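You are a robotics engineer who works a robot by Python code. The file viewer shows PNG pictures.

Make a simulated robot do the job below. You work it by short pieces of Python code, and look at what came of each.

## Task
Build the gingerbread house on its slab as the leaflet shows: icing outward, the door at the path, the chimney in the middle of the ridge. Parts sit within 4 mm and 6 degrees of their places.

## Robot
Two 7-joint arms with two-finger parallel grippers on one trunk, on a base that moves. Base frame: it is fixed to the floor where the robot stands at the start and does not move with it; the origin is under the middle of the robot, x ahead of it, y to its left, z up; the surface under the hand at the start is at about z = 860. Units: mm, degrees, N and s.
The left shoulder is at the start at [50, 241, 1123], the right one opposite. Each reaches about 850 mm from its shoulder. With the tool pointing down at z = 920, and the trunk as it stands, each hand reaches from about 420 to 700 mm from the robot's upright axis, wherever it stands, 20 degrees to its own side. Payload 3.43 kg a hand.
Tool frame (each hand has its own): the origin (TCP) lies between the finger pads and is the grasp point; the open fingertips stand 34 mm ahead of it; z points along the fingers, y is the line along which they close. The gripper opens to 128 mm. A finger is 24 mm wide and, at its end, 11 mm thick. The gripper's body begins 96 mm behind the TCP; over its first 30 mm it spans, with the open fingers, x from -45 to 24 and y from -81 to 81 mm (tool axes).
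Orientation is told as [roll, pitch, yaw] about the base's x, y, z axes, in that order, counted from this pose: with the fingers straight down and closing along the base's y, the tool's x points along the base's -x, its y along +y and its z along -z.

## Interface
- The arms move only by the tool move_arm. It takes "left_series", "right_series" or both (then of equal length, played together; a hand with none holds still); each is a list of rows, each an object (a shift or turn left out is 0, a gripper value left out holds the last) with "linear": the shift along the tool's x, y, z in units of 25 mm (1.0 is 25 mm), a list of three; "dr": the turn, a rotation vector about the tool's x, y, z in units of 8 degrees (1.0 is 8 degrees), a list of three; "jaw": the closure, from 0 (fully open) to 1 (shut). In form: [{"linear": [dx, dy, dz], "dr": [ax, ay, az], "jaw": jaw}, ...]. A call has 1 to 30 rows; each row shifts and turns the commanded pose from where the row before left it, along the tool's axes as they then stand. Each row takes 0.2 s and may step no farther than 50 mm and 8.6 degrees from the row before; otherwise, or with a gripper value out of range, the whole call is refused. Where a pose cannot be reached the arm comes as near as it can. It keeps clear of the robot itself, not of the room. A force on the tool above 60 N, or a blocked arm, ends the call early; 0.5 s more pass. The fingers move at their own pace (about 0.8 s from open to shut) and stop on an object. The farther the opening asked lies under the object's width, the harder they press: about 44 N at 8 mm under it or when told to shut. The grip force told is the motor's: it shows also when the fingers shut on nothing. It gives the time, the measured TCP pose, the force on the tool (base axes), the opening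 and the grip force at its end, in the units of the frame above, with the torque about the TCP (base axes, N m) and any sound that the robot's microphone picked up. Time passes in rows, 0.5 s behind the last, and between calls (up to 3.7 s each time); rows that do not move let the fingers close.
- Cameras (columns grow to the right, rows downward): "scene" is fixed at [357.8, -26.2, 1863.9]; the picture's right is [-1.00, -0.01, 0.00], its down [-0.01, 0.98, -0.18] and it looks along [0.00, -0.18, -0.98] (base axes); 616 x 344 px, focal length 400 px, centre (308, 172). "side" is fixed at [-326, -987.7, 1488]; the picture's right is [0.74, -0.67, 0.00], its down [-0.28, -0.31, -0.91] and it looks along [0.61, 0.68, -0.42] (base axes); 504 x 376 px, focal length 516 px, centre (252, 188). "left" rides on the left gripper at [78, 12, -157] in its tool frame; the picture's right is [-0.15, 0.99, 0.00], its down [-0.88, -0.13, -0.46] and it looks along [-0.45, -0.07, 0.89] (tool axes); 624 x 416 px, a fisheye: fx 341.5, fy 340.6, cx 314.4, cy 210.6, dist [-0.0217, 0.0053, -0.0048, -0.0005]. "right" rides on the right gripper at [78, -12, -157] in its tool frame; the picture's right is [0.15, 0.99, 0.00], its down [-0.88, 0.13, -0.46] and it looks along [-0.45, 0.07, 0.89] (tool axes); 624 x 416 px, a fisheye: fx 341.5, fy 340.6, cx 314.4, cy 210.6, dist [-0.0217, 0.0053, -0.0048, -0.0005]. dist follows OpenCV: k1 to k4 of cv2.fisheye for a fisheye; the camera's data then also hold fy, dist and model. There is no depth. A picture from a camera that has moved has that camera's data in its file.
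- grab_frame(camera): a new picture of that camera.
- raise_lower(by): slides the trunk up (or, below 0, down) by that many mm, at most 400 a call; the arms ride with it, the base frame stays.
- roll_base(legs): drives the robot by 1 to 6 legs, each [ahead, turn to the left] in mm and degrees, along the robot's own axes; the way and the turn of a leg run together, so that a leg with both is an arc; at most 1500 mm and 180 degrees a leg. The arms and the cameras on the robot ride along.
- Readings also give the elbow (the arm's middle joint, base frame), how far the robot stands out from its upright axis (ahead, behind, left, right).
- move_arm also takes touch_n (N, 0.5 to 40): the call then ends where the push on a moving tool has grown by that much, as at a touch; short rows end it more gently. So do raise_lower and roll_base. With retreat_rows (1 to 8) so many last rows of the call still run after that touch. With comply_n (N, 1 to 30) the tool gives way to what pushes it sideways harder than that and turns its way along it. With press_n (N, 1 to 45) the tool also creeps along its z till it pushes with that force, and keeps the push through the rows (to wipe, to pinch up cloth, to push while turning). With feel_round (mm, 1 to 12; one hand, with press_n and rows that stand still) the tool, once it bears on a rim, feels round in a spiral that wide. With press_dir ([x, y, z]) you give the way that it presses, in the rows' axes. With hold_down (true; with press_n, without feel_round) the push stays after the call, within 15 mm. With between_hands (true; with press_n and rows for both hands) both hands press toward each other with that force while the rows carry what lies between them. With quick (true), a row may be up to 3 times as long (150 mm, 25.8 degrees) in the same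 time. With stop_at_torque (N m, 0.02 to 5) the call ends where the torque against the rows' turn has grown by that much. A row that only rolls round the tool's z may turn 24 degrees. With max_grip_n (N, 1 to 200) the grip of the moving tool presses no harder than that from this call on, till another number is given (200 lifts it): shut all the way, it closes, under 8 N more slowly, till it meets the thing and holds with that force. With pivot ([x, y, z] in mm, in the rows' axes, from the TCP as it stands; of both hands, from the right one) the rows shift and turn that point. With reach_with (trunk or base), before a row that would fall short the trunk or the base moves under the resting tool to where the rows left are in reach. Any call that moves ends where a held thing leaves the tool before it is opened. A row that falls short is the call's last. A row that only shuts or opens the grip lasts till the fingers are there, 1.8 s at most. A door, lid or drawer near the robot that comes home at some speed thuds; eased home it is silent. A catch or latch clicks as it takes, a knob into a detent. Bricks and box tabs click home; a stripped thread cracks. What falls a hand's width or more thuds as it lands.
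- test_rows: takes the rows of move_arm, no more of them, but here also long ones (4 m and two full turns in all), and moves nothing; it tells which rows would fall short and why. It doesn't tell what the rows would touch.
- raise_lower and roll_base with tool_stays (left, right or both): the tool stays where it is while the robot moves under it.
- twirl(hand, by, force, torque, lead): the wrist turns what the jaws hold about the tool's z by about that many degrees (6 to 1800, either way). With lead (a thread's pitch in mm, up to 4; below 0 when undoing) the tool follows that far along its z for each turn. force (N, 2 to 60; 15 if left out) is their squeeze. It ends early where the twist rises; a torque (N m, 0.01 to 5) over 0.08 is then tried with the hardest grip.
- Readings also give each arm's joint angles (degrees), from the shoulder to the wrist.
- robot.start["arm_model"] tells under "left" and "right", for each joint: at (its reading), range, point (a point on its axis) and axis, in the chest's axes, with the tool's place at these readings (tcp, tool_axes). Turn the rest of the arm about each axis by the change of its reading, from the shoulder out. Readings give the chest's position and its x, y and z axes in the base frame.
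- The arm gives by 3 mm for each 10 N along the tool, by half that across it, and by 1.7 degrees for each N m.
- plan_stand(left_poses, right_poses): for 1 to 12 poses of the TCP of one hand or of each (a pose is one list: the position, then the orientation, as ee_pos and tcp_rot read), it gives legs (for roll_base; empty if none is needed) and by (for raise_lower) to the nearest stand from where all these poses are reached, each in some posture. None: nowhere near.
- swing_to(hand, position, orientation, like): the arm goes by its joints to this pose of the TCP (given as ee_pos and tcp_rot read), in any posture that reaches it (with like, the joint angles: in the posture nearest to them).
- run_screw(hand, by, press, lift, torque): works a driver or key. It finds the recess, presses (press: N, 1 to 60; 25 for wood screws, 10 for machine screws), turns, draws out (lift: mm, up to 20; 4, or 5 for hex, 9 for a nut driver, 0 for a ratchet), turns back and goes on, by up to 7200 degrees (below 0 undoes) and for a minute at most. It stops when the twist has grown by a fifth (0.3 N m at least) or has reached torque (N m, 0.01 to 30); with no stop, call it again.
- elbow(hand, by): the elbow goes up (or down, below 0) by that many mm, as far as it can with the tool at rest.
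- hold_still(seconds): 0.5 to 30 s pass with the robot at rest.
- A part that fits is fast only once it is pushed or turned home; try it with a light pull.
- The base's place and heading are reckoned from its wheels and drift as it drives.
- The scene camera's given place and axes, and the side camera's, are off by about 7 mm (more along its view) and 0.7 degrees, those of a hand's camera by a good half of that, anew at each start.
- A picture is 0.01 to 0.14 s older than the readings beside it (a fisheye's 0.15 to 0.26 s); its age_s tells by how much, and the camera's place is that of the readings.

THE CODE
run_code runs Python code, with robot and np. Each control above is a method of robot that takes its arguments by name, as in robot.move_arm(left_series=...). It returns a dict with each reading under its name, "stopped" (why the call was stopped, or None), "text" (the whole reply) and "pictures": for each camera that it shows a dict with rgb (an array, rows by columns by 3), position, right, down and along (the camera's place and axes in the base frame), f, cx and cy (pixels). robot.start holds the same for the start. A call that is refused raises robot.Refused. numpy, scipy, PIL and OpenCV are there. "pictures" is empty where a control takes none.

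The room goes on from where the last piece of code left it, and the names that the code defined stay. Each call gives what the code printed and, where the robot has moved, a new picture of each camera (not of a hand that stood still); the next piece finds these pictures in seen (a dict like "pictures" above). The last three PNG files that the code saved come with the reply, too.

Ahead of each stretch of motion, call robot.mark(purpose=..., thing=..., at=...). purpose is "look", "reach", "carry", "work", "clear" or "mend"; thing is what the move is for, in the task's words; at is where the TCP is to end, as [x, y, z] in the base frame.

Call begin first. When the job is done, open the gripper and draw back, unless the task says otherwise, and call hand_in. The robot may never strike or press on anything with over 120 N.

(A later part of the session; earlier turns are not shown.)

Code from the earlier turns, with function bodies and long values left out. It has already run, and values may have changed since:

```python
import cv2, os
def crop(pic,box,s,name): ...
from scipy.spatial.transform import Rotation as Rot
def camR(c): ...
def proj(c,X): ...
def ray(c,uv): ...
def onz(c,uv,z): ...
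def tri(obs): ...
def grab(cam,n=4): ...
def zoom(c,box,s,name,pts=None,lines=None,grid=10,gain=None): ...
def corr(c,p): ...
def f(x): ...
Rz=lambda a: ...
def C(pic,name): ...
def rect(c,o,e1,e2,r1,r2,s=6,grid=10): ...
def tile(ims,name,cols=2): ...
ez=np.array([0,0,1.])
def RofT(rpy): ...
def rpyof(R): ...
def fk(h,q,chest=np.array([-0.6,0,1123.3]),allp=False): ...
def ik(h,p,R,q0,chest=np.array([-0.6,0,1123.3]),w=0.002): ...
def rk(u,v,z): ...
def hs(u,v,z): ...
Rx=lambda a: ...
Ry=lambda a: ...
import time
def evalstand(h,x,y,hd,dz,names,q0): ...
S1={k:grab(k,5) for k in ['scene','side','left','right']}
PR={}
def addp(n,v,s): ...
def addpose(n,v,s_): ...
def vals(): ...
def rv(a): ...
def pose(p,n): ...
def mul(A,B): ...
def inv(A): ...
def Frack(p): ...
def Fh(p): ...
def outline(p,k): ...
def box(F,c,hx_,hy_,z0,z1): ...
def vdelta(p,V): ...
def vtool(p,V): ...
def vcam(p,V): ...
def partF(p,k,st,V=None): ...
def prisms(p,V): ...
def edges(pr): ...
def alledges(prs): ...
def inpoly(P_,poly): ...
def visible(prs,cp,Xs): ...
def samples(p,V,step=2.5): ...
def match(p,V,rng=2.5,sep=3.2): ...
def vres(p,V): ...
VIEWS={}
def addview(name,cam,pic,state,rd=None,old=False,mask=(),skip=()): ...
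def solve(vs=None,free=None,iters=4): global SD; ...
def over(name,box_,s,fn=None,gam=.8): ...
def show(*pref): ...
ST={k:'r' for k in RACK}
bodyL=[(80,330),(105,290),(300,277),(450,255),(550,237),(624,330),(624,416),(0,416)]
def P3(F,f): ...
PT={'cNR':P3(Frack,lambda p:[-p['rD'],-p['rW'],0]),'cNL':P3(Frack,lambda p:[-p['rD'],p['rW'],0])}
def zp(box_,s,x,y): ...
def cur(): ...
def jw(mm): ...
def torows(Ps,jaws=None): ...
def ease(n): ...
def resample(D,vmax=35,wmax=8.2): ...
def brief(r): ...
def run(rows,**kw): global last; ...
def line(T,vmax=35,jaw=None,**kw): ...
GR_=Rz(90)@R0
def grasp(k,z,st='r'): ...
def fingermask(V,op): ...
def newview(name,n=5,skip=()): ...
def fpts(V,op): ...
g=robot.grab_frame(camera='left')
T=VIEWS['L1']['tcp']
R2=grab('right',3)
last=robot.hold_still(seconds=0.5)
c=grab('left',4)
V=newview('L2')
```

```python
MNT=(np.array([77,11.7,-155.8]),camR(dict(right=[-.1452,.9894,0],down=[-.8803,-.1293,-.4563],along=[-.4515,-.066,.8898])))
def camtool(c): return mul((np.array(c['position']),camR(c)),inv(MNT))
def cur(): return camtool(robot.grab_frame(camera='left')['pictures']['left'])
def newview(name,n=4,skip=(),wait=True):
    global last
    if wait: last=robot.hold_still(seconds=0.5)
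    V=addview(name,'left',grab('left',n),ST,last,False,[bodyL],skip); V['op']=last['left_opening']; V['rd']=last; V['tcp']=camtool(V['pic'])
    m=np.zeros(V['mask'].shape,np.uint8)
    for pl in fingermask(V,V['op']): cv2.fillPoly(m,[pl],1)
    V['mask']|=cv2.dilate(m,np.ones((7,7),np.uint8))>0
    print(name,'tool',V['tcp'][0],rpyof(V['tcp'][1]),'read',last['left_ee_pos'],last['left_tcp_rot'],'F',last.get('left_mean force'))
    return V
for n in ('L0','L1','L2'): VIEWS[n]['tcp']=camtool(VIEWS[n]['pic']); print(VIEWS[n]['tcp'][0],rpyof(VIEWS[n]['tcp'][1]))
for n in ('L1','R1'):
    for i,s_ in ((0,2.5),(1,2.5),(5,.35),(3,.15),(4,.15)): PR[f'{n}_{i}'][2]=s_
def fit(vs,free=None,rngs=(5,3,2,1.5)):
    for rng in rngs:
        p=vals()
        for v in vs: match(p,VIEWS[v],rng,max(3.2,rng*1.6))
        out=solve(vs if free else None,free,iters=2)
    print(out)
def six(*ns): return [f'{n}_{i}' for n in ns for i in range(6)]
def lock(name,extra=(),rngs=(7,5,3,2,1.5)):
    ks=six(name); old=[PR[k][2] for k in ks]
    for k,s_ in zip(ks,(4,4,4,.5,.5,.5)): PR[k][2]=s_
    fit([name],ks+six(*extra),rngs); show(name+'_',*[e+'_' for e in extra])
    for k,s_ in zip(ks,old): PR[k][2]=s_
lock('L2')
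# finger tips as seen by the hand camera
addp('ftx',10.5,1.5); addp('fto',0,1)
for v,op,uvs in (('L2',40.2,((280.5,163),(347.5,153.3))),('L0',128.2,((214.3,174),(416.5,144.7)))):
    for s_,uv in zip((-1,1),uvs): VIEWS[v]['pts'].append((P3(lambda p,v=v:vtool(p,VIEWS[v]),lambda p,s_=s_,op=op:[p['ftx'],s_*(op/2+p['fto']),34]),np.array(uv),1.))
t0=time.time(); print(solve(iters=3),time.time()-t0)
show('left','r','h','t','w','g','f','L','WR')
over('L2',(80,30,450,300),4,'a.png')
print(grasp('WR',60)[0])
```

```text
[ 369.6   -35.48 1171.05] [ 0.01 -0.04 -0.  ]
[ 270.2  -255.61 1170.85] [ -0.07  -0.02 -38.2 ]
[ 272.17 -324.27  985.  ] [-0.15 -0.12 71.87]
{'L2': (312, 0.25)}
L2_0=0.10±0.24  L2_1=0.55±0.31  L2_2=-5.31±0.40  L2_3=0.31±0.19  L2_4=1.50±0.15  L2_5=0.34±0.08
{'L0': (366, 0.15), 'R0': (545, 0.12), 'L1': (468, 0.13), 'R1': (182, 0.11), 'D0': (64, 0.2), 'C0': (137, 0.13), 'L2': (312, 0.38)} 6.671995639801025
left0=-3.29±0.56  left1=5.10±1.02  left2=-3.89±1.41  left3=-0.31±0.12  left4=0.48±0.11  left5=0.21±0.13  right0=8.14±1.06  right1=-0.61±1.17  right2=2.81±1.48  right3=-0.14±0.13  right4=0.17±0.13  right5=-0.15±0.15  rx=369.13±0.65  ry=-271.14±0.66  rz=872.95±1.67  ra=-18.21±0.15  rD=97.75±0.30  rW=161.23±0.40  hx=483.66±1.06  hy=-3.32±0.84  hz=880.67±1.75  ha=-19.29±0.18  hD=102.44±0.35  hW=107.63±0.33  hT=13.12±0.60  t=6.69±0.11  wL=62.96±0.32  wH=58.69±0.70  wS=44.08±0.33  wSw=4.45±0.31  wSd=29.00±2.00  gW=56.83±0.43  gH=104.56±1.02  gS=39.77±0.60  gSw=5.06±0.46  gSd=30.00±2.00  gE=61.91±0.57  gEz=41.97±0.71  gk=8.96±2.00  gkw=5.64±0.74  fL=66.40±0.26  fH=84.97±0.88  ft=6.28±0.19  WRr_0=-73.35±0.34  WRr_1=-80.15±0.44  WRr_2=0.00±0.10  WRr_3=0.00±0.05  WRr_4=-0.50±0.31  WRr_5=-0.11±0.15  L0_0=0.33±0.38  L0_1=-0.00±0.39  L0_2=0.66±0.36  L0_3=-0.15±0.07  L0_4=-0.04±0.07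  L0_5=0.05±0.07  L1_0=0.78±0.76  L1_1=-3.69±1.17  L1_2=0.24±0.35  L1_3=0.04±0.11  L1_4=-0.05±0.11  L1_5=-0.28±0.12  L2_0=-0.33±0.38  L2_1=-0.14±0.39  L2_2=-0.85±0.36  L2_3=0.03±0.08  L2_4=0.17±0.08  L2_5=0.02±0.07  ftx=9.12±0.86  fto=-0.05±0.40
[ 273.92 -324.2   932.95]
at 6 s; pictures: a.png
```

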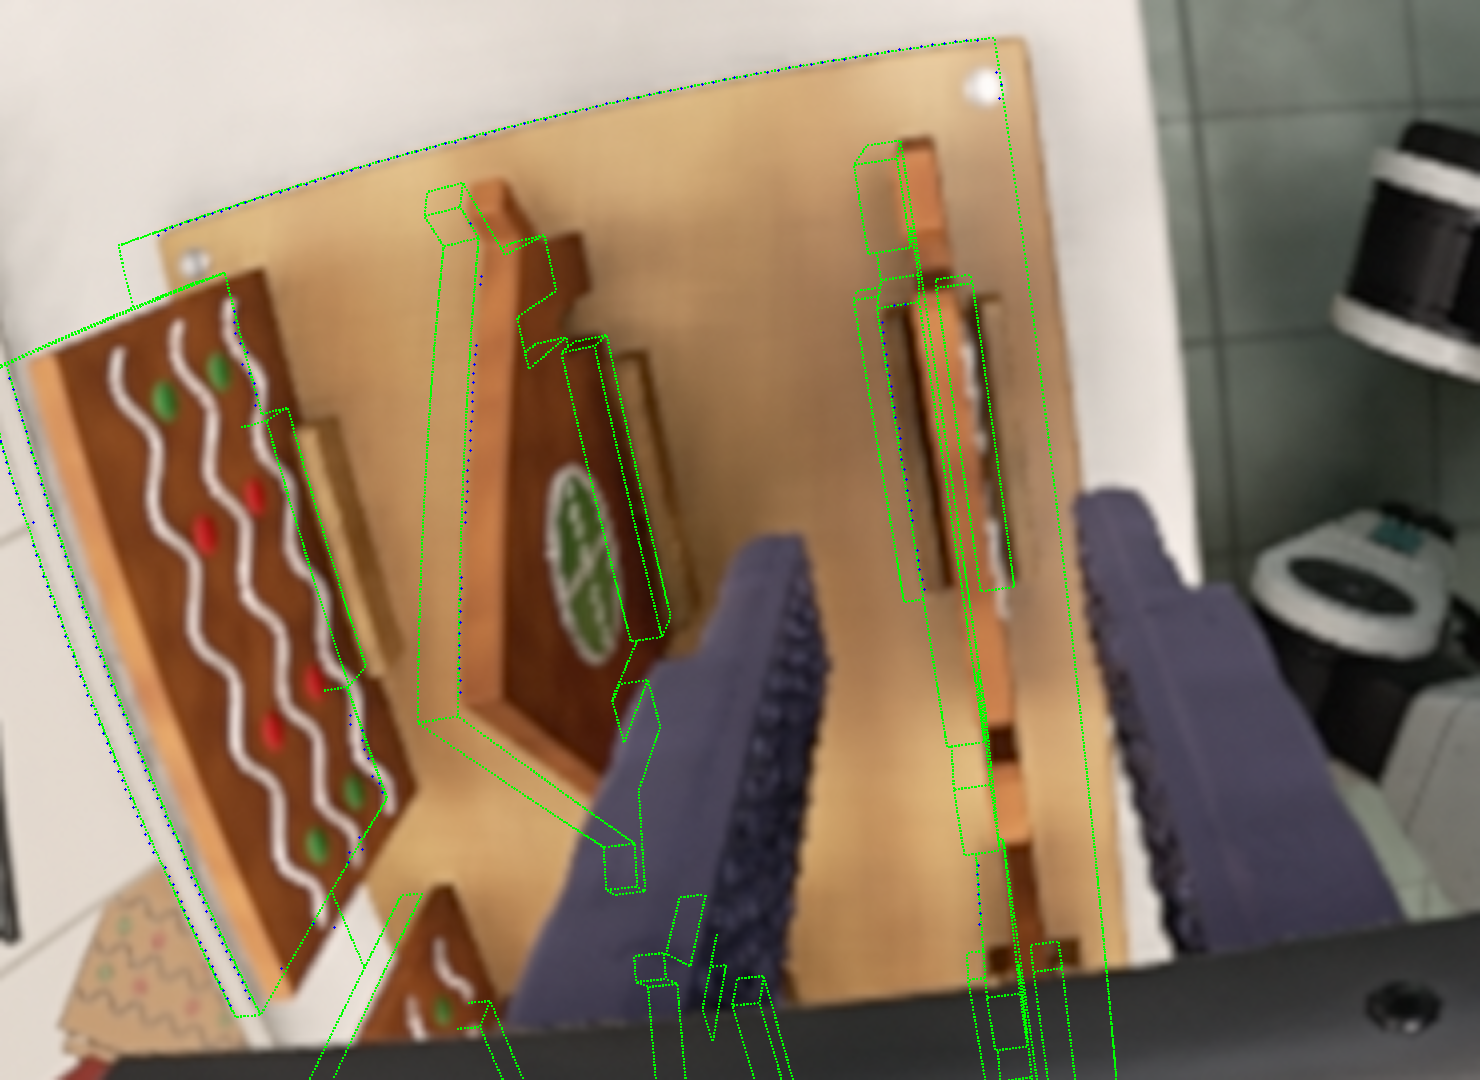

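```python
V=VIEWS['L2']; del V['m']; del V['e']
PT['cFR']=P3(Frack,lambda p:[p['rD'],-p['rW'],0])
def PP(k,st,f,V=None): return P3(lambda p:partF(p,k,st,V),f)
b=(80,30); n0=len(V['pts'])
V['pts']+=[(PT['cNR'],zp(b,4,1025,36),.5),(PT['cFR'],zp(b,4,158,237),.5),(PP('GR','r',lambda p:[-3.5,0,p['gH']]),zp(b,4,500,700),.5),(PP('WR','r',lambda p:[-3.5,p['wL'],p['wH']]),zp(b,4,1030,838),.5),(PP('RR','r',lambda p:[-3.5,-p['fL'],0]),zp(b,4,264,268),.5)]
solve(iters=5); V['pts']=V['pts'][:n0]
fit(list(VIEWS),rngs=(2,1.5))
show('left','right','r','h','t','w','g','f','L','WR')
over('L2',(80,30,450,300),4,'a.png')
print(grasp('WR',60)[0])
```

```text
{'L0': (371, 0.11), 'R0': (532, 0.12), 'L1': (465, 0.12), 'R1': (178, 0.13), 'D0': (61, 0.19), 'C0': (136, 0.11), 'L2': (448, 0.15)}
left0=-3.32±0.54  left1=4.47±1.00  left2=-6.45±1.41  left3=0.05±0.11  left4=0.24±0.10  left5=0.34±0.12  right0=6.37±1.04  right1=-3.55±1.14  right2=1.16±1.48  right3=0.22±0.12  right4=0.19±0.12  right5=0.02±0.15  rx=363.72±0.64  ry=-272.06±0.66  rz=868.89±1.65  ra=-18.44±0.15  rD=98.36±0.28  rW=162.80±0.39  hx=480.32±1.04  hy=-2.04±0.81  hz=876.36±1.73  ha=-19.55±0.18  hD=103.11±0.33  hW=108.62±0.32  hT=13.35±0.60  t=6.75±0.10  wL=63.53±0.24  wH=58.80±0.63  wS=45.13±0.23  wSw=5.24±0.16  wSd=28.81±1.32  gW=57.24±0.42  gH=105.61±0.80  gS=39.04±0.55  gSw=4.76±0.45  gSd=30.00±2.00  gE=61.13±0.35  gEz=43.41±0.59  gk=8.47±0.53  gkw=7.44±0.43  fL=66.91±0.25  fH=84.69±0.77  ft=6.53±0.18  WRr_0=-73.66±0.31  WRr_1=-81.09±0.34  WRr_2=0.00±0.10  WRr_3=0.01±0.05  WRr_4=0.19±0.29  WRr_5=0.03±0.12  L0_0=0.31±0.38  L0_1=0.38±0.38  L0_2=0.00±0.36  L0_3=0.04±0.07  L0_4=-0.02±0.07  L0_5=0.08±0.07  L1_0=-1.06±0.75  L1_1=-5.66±1.18  L1_2=-0.24±0.34  L1_3=-0.00±0.11  L1_4=0.03±0.11  L1_5=-0.24±0.11  L2_0=-0.09±0.38  L2_1=-0.41±0.39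  L2_2=0.32±0.35  L2_3=-0.02±0.08  L2_4=0.01±0.07  L2_5=-0.04±0.07  ftx=11.60±0.85  fto=0.27±0.41
[ 268.38 -325.75  928.89]
at 6 s; pictures: a.png
```

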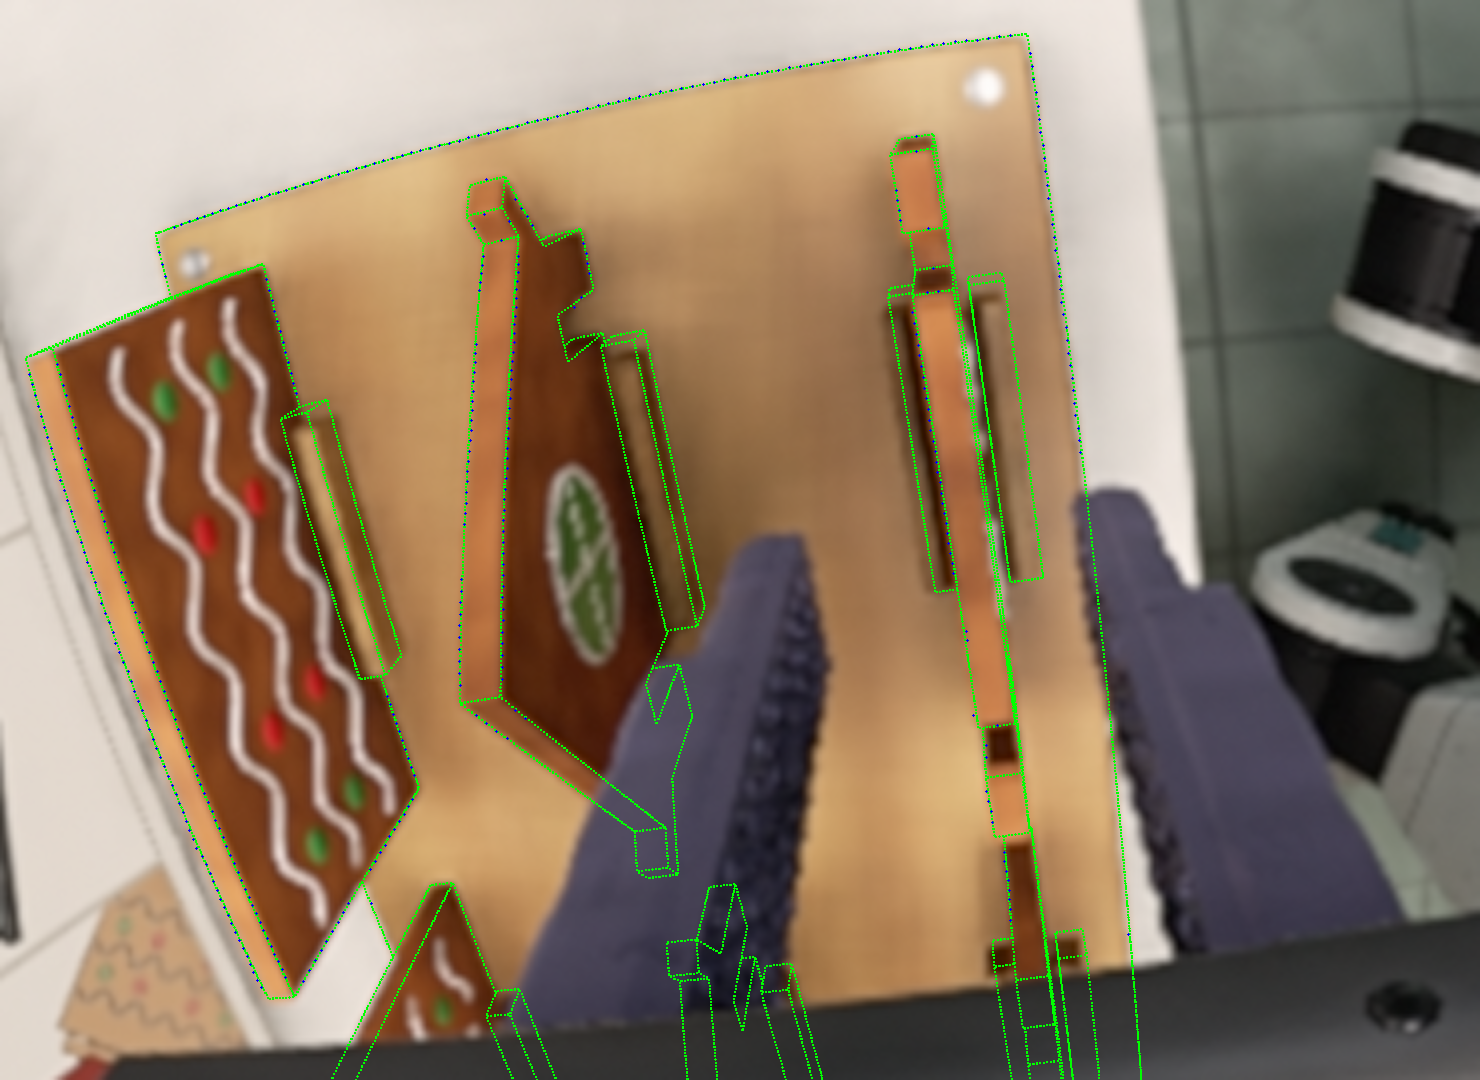

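```python
T=grasp('WR',58); line(T,25); print(T[0],rpyof(T[1]))
V=newview('L3')
over('L3',(30,0,450,300),3.5,'a.png')
```

```text
t 7.5 pos [269.0, -325.3, 926.3] rot [0.3, -0.2, 72.0] F [0.5, 0.4, 0.5] T [0.0, -0.01, -0.03] open 40.2 grip 0.1 
  q [112.0, -5.4, -108.8, 80.1, -63.6, 74.8, 8.4] chest [-0.8, -1.4, 1123.9] base [0.8, -1.2, -38.4] stopped: None
  > left joints allow a turn about the tool's z of: [180.0, -140.0]
[ 268.37 -325.75  926.89] [ 0.19 -0.01 71.59]
L3 tool [ 269.62 -325.37  926.25] [ 0.25 -0.08 71.84] read [269.0, -325.1, 926.4] [0.3, -0.1, 72.0] F [0.46, -0.06, 0.11]
at 8 s; pictures: scene, left, side, a.png
```

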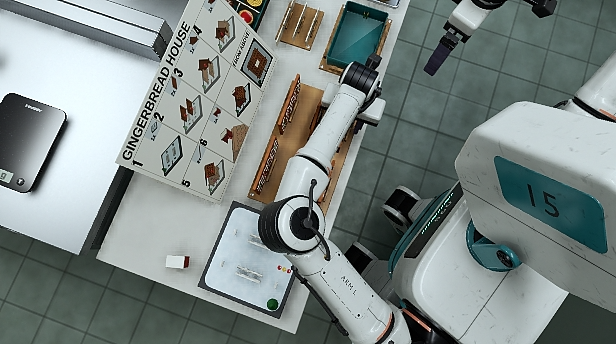

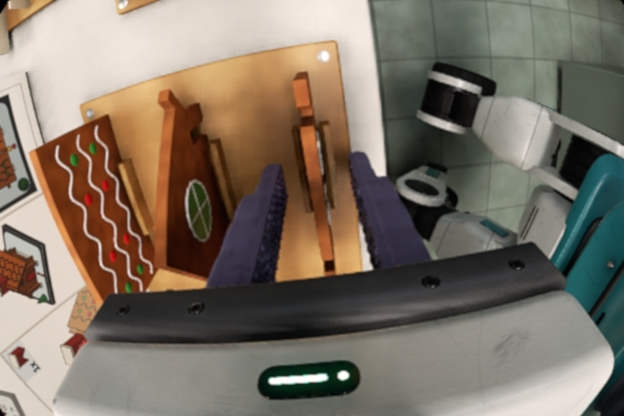

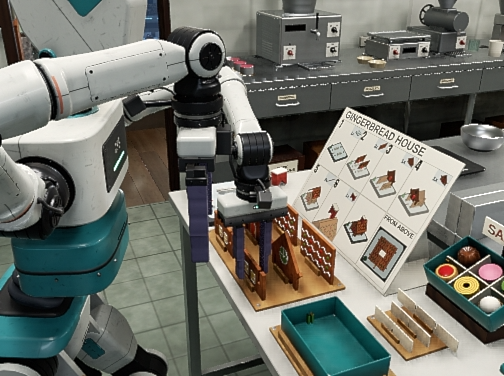

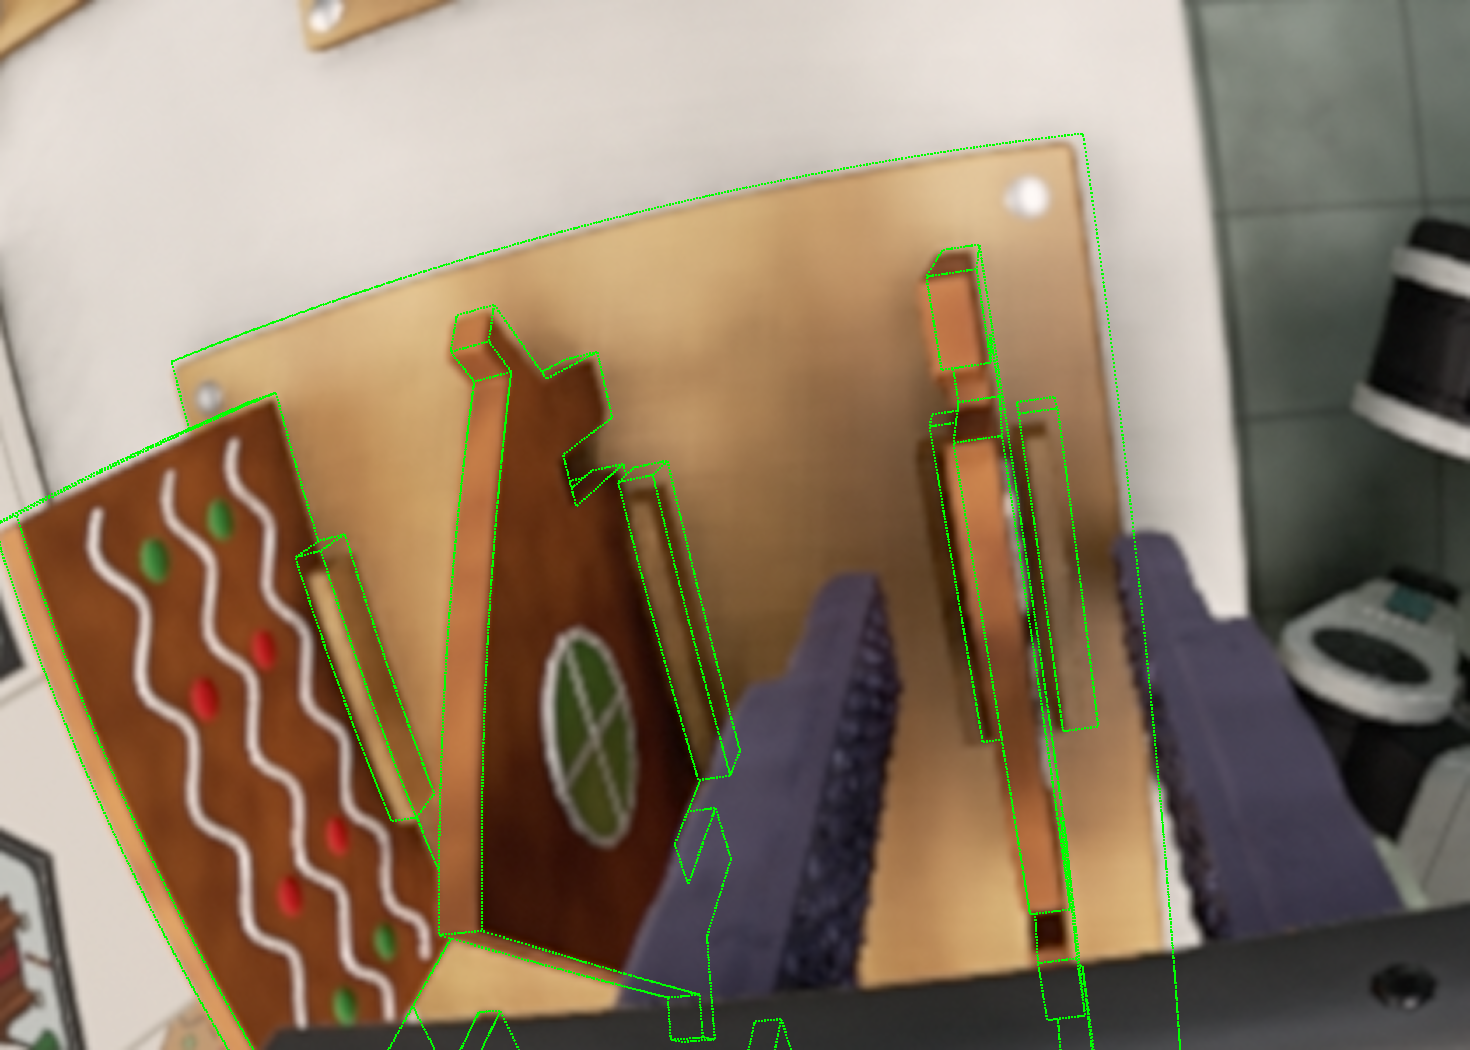

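```python
lock('L3',rngs=(3,2,1.5))
fit(list(VIEWS),rngs=(1.5,))
show('left','right','r','h','t','w','g','f','L','WR')
over('L3',(30,0,450,300),3.5,'a.png')
p=vals(); print(mul(inv(vtool(p,VIEWS['L3'])),partF(p,'WR','r')))
```

```text
{'L3': (476, 0.12)}
L3_0=-1.52±0.08  L3_1=-0.28±0.07  L3_2=1.28±0.17  L3_3=-0.03±0.10  L3_4=0.08±0.08  L3_5=-0.08±0.05
{'L0': (368, 0.12), 'R0': (540, 0.11), 'L1': (462, 0.12), 'R1': (188, 0.12), 'D0': (59, 0.17), 'C0': (136, 0.11), 'L2': (448, 0.14), 'L3': (476, 0.11)}
left0=-3.23±0.53  left1=4.17±0.96  left2=-6.88±1.39  left3=0.02±0.10  left4=0.24±0.10  left5=0.29±0.12  right0=6.35±1.02  right1=-3.69±1.11  right2=1.19±1.47  right3=0.19±0.12  right4=0.19±0.12  right5=-0.02±0.15  rx=364.35±0.57  ry=-272.03±0.63  rz=868.67±1.58  ra=-18.37±0.14  rD=98.36±0.25  rW=162.92±0.34  hx=480.71±0.99  hy=-1.55±0.77  hz=876.00±1.68  ha=-19.47±0.17  hD=103.28±0.31  hW=108.74±0.29  hT=13.38±0.60  t=6.74±0.08  wL=63.60±0.21  wH=58.39±0.54  wS=45.20±0.18  wSw=5.21±0.09  wSd=29.83±1.03  gW=57.45±0.42  gH=105.16±0.61  gS=39.06±0.50  gSw=4.77±0.45  gSd=30.05±0.69  gE=61.17±0.30  gEz=43.29±0.47  gk=8.59±0.28  gkw=7.59±0.23  fL=67.05±0.23  fH=84.48±0.57  ft=6.59±0.16  WRr_0=-73.96±0.27  WRr_1=-81.15±0.30  WRr_2=0.01±0.10  WRr_3=0.01±0.05  WRr_4=0.39±0.24  WRr_5=0.00±0.10  L0_0=0.40±0.38  L0_1=0.50±0.38  L0_2=-0.07±0.36  L0_3=0.06±0.07  L0_4=-0.03±0.07  L0_5=0.08±0.07  L1_0=-0.50±0.74  L1_1=-5.77±1.17  L1_2=-0.31±0.34  L1_3=0.01±0.11  L1_4=0.03±0.11  L1_5=-0.22±0.10  L2_0=0.54±0.29  L2_1=-0.34±0.29  L2_2=-0.05±0.29  L2_3=-0.01±0.07  L2_4=-0.01±0.07  L2_5=-0.00±0.06  ftx=11.73±0.84  fto=0.32±0.41  L3_0=-0.73±0.29  L3_1=-0.17±0.29  L3_2=0.51±0.31  L3_3=-0.02±0.07  L3_4=0.00±0.07  L3_5=-0.03±0.06
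(array([ 0.35, -0.02, 58.09]), array([[ 0., -1., -0.],
       [-1., -0., -0.],
       [ 0.,  0., -1.]]))
at 8 s; pictures: a.png
```

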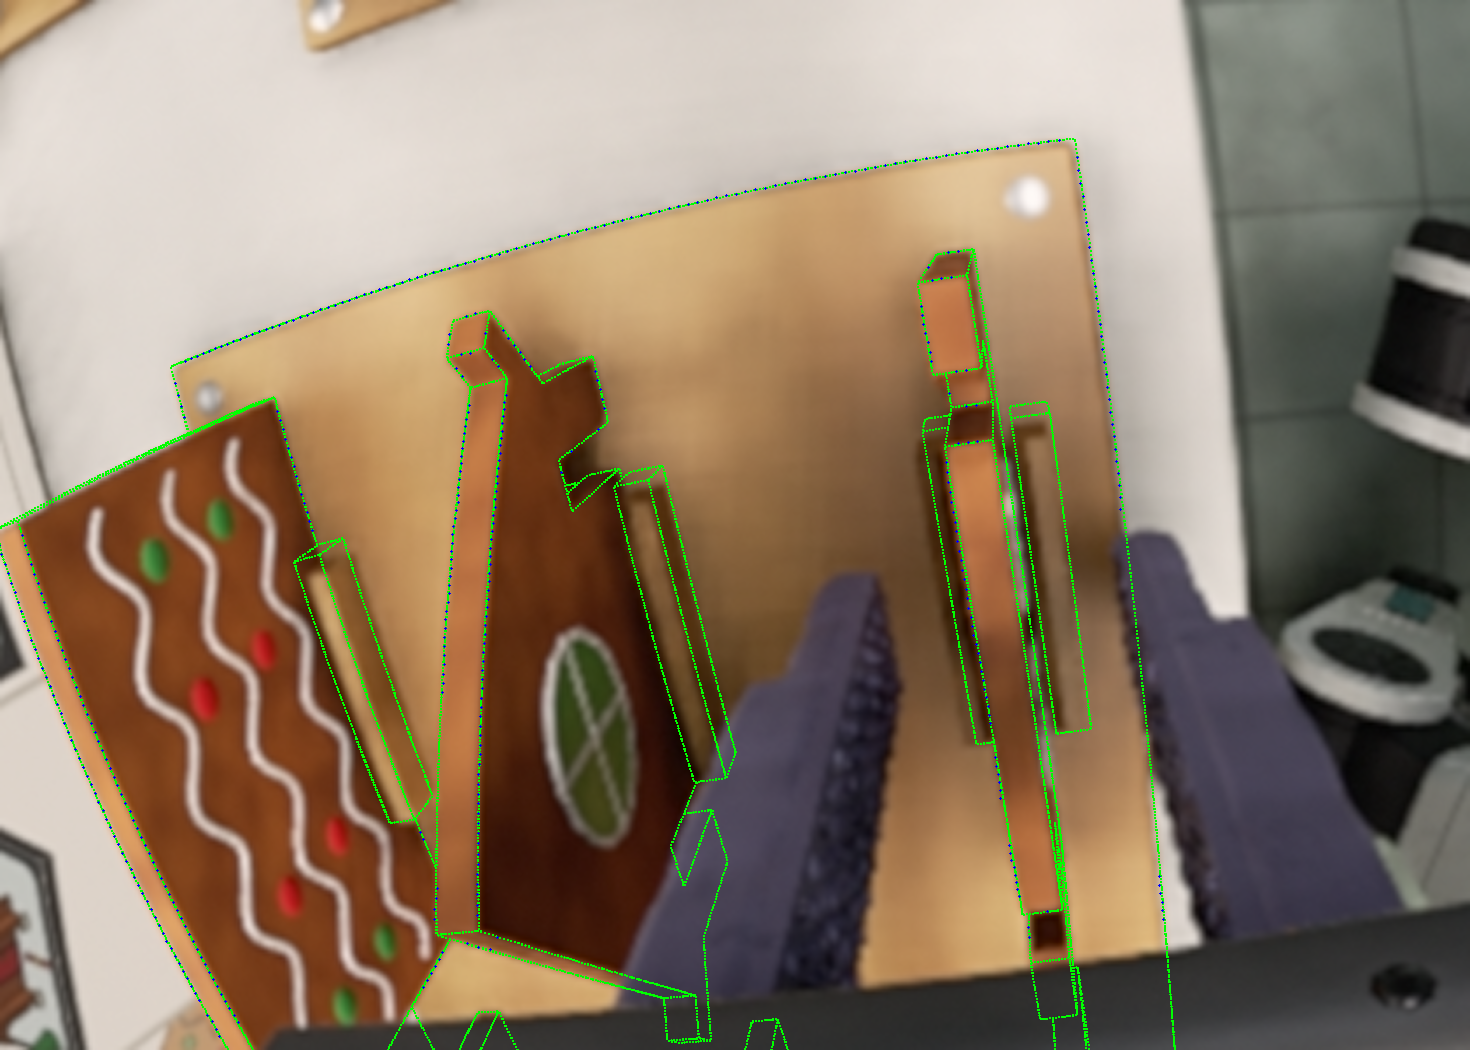

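```python
run([dict(jaw=1.0)],max_grip_n=20)
def attach(k,vname):
    p=vals(); G=mul(inv(vtool(p,VIEWS[vname])),partF(p,k,ST[k]))
    G=mul((np.zeros(3),GR_),G)
    addpose(k+'t',[0,G[0][1],G[0][2],0,0,0],[1,.5,.5,.5,.7,.7]); ST[k]='t'
def partF(p,k,st,V=None):
    base=Frack(p) if st[0]=='r' else Fh(p) if st[0]=='h' else mul(vtool(p,V),(np.zeros(3),GR_.T))
    if st[0]=='h': base=mul(base,HOME[k](p))
    return mul(base,pose(p,k+st))
HOME=dict(WR=lambda p:(np.array([0,p['cS'],0]),Rz(-90)),WL=lambda p:(np.array([0,-p['cS'],0]),Rz(90)),
          GR=lambda p:(np.array([p['wS'],0,0]),Rz(180)),GL=lambda p:(np.array([-p['wS'],0,0]),Rz(0)))
attach('WR','L3')
V=newview('L4'); lock('L4',['WRt'],rngs=(2.5,1.5))
over('L4',(200,30,420,300),5,'a.png')
```

```text
t 10.3 pos [269.1, -325.1, 926.5] rot [0.3, -0.1, 72.0] F [0.2, 0.8, -0.4] T [0.04, 0.01, -0.01] open 4.3 grip 32.4 
  q [112.1, -5.3, -108.8, 80.3, -63.6, 74.8, 8.4] chest [-0.8, -1.4, 1123.8] base [0.8, -1.2, -38.4] stopped: None
  > left_mean force: [-0.03, 0.13, 0.11]
  > right_mean force: [0.03, -0.26, 0.04]
  > left joints allow a turn about the tool's z of: [180.0, -140.0]
L4 tool [ 269.65 -325.32  926.34] [ 0.25 -0.06 71.82] read [269.1, -325.1, 926.5] [0.3, -0.1, 72.0] F [-0.69, -0.25, 0.11]
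{'L4': (464, 0.09)}
WRt_0=-0.37±0.40  WRt_1=-0.26±0.19  WRt_2=-58.14±0.47  WRt_3=0.09±0.19  WRt_4=0.26±0.31  WRt_5=-0.42±0.35  L4_0=-0.65±0.15  L4_1=-0.14±0.13  L4_2=0.77±0.19  L4_3=-0.06±0.13  L4_4=0.05±0.09  L4_5=-0.07±0.08
at 11 s; pictures: scene, left, side, a.png
```

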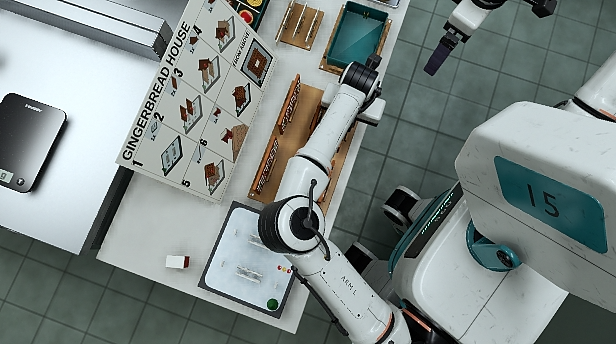

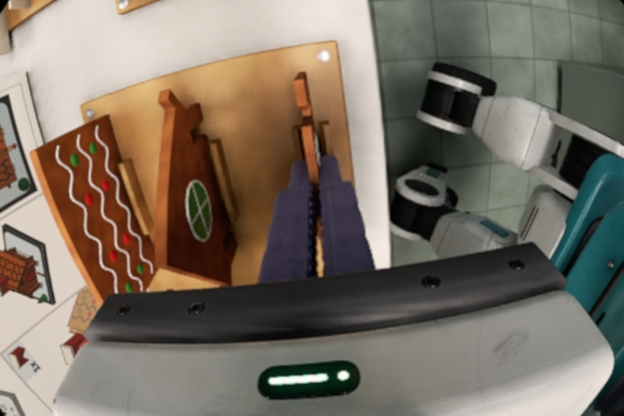

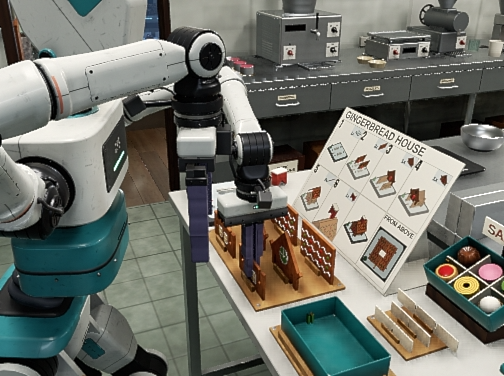

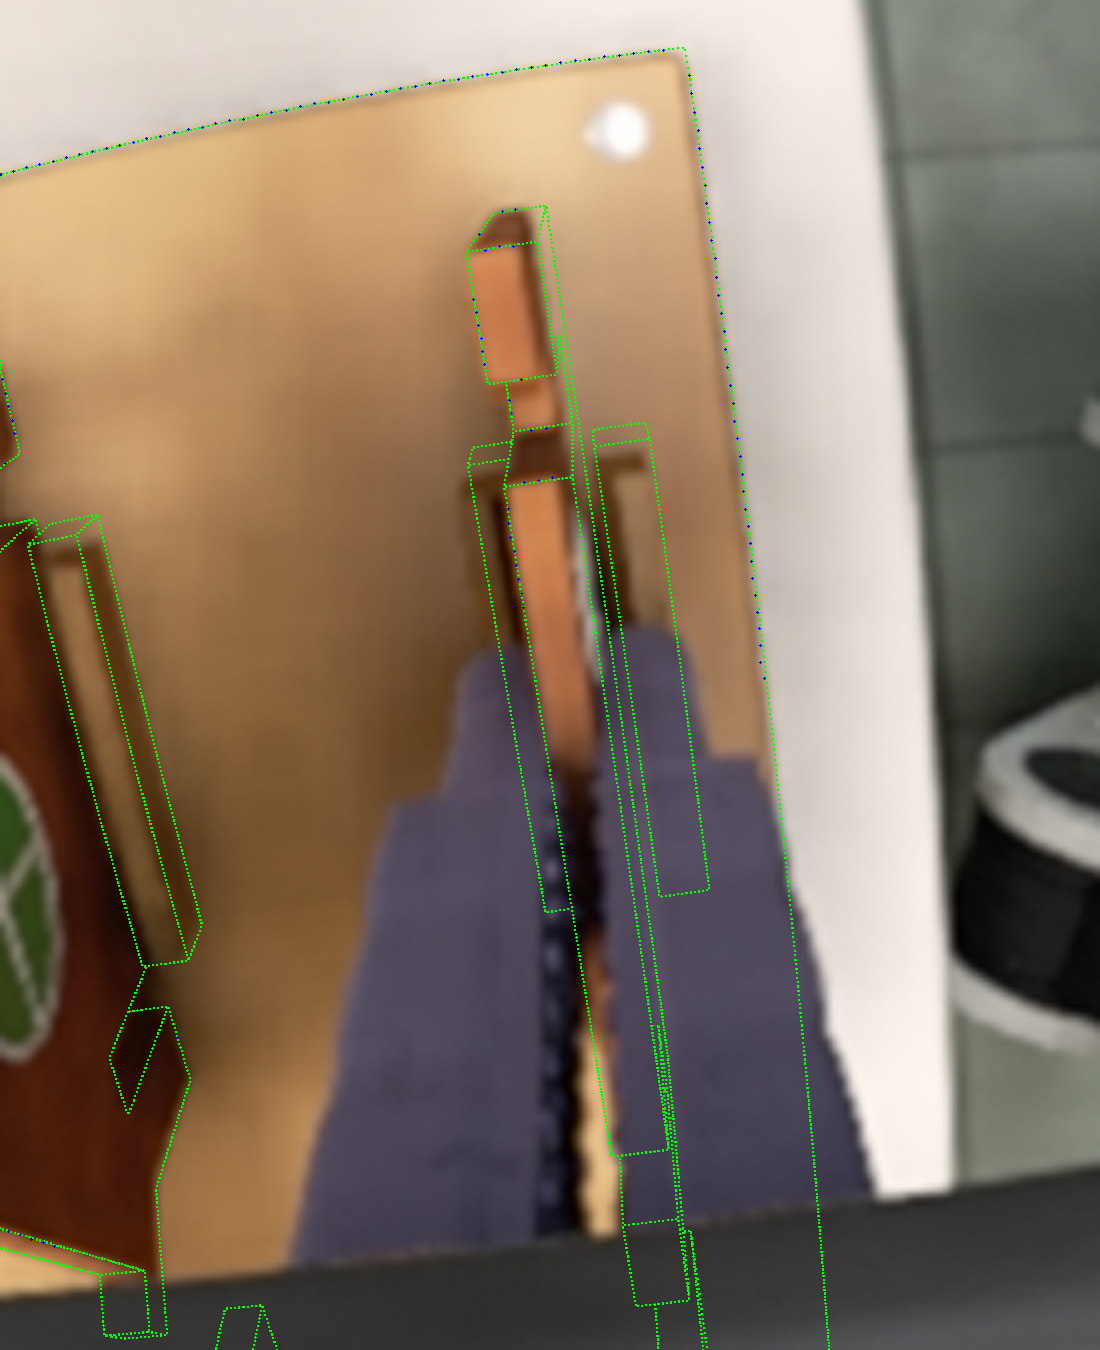

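```python
from scipy.interpolate import BSpline
def pdist(pr,Xs):
    F,poly,t=pr; Q=(Xs-F[0])@F[1]; d2=np.full(len(Q),1e9)
    for a,b in zip(poly,np.roll(poly,-1,0)):
        e=b-a; w=np.clip((Q[:,1:]-a)@e/(e@e),0,1); d2=np.minimum(d2,np.linalg.norm(Q[:,1:]-a-w[:,None]*e,axis=1))
    d2[inpoly(Q[:,1:],poly)]*=-1; dx=abs(Q[:,0])-t/2
    return np.hypot(np.maximum(d2,0),np.maximum(dx,0))+np.minimum(np.maximum(d2,dx),0)
def heldT(k): return mul((np.zeros(3),GR_.T),pose(vals(),k+'t'))
def toolpts(op,held=None):
    pts=[(x,s_*(op/2+y),z) for z in np.arange(34,-97,-5) for th in [11 if z>-4 else 18] for s_ in(-1,1) for x in (-12,0,12) for y in (0,th)]
    pts+=[(x,y,-96) for x in (-45,-10,24) for y in np.linspace(-81,81,17)]
    pts=np.array(pts,float)
    if held:
        A,B=edges((heldT(held),)+outline(vals(),held))
        pts=np.vstack([pts]+[np.linspace(a,b,int(np.linalg.norm(b-a)/3)+2) for a,b in zip(A,B)])
    return pts
def clear(Ps,op,held=None):
    prs=prisms(vals(),dict(state={k:s_ for k,s_ in ST.items() if s_!='t'})); pts=toolpts(op,held); out=[]
    for T in Ps:
        Xs=pts@T[1].T+T[0]; d={k:pdist(pr,Xs).min() for k,pr in prs.items()}; k=min(d,key=d.get); out.append(f'{k}:{d[k]:.0f}')
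    print(' '.join(out))
def arc(A,B,zc,h1=35,h2=25,turn=None,d1=ez,d2=ez,vmax=40):
    cp=np.array([A[0],A[0]+d1*h1*.5,A[0]+d1*h1,[*(A[0]+d1*h1)[:2],zc],[*(B[0]+d2*h2)[:2],zc],B[0]+d2*h2,B[0]+d2*h2*.5,B[0]])
    cp=np.c_[cp,[0,0,0,0,1,1,1,1]]
    sp=BSpline(np.r_[0,0,0,np.linspace(0,1,6),1,1,1],cp,3)(np.linspace(0,1,300))
    if turn is None: turn=0
    Rres=Rot.from_matrix(B[1]@(Rz(turn)@A[1]).T).as_rotvec()
    return resample([(q[:3],Rot.from_rotvec(Rres*q[3]).as_matrix()@Rz(turn*q[3])@A[1]) for q in sp],vmax)
def place(k,dz=0,off=(0,0,0)):
    p=vals(); T=mul(mul(Fh(p),mul((np.array(off,float),np.eye(3)),HOME[k](p))),inv(heldT(k))); return T[0]+[0,0,dz],T[1]
def now(v): return vtool(vals(),VIEWS[v])
def mark(pu,th,T): robot.mark(purpose=pu,thing=th,at=[round(float(x),1) for x in T[0]])
Ps=arc(now('L4'),place('WR',32),1080,h1=70); rows=torows(Ps); print(len(rows),last['left_gripper_force']); clear(Ps,5,'WR')
print(robot.test_rows(left_series=rows)['text'])
```

```text
18 21.8
rack:0 xWR1:2 xWR1:28 WL:40 WL:60 GR:69 GL:52 GL:44 GL:48 GL:55 GL:71 WL:90 WL:97 WL:120 e-1-1:117 c1-1:98 c1-1:63 c1-1:37 c11:24
every row is in reach
at 11 s; pictures: scene, side
```

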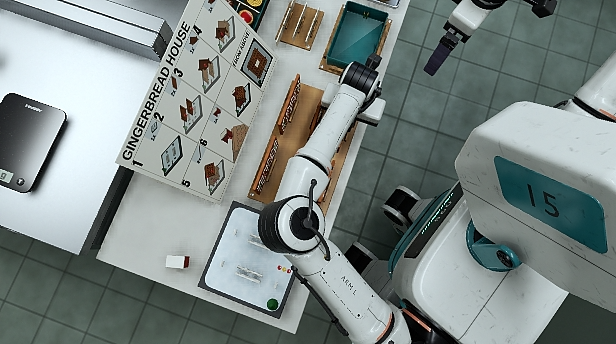

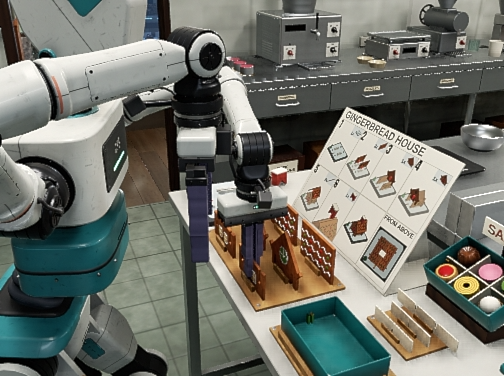

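```python
Ps=arc(now('L4'),place('WR',28),1065,h1=70); clear(Ps,5,'WR')
mark('carry','side wall',place('WR')); run(torows(Ps)); print(Ps[-1][0],rpyof(Ps[-1][1]))
V=newview('L5')
over('L5',(0,0,480,320),3.2,'a.png'); zoom(V['pic'],(150,10,420,290),5,'b.png',grid=0)
```

```text
rack:0 xWR1:2 xWR1:27 WL:39 WL:54 WL:66 GL:41 GL:31 GL:36 GL:45 GL:62 WL:76 WL:84 WL:109 e-1-1:106 c1-1:90 c1-1:58 c1-1:33 c11:20
t 14.8 pos [494.5, 37.0, 962.9] rot [-0.2, 0.1, -19.2] F [0.4, 0.3, -0.8] T [0.0, -0.01, 0.02] open 3.9 grip 21.8 
  q [108.7, 74.9, -95.9, 120.2, -79.4, 97.9, -115.3] chest [0.5, 0.3, 1122.6] base [0.8, -1.2, -38.4] stopped: None
  > left joints allow a turn about the tool's z of: [50.0, -280.0]
[494.34  35.95 962.14] [ -0.26   0.09 -19.05]
L5 tool [493.57  36.87 961.88] [ -0.33   0.21 -19.29] read [494.4, 37.0, 963.3] [-0.3, 0.1, -19.1] F [0.14, -0.02, -0.69]
at 15 s; pictures: scene, left, side, a.png, b.png
```

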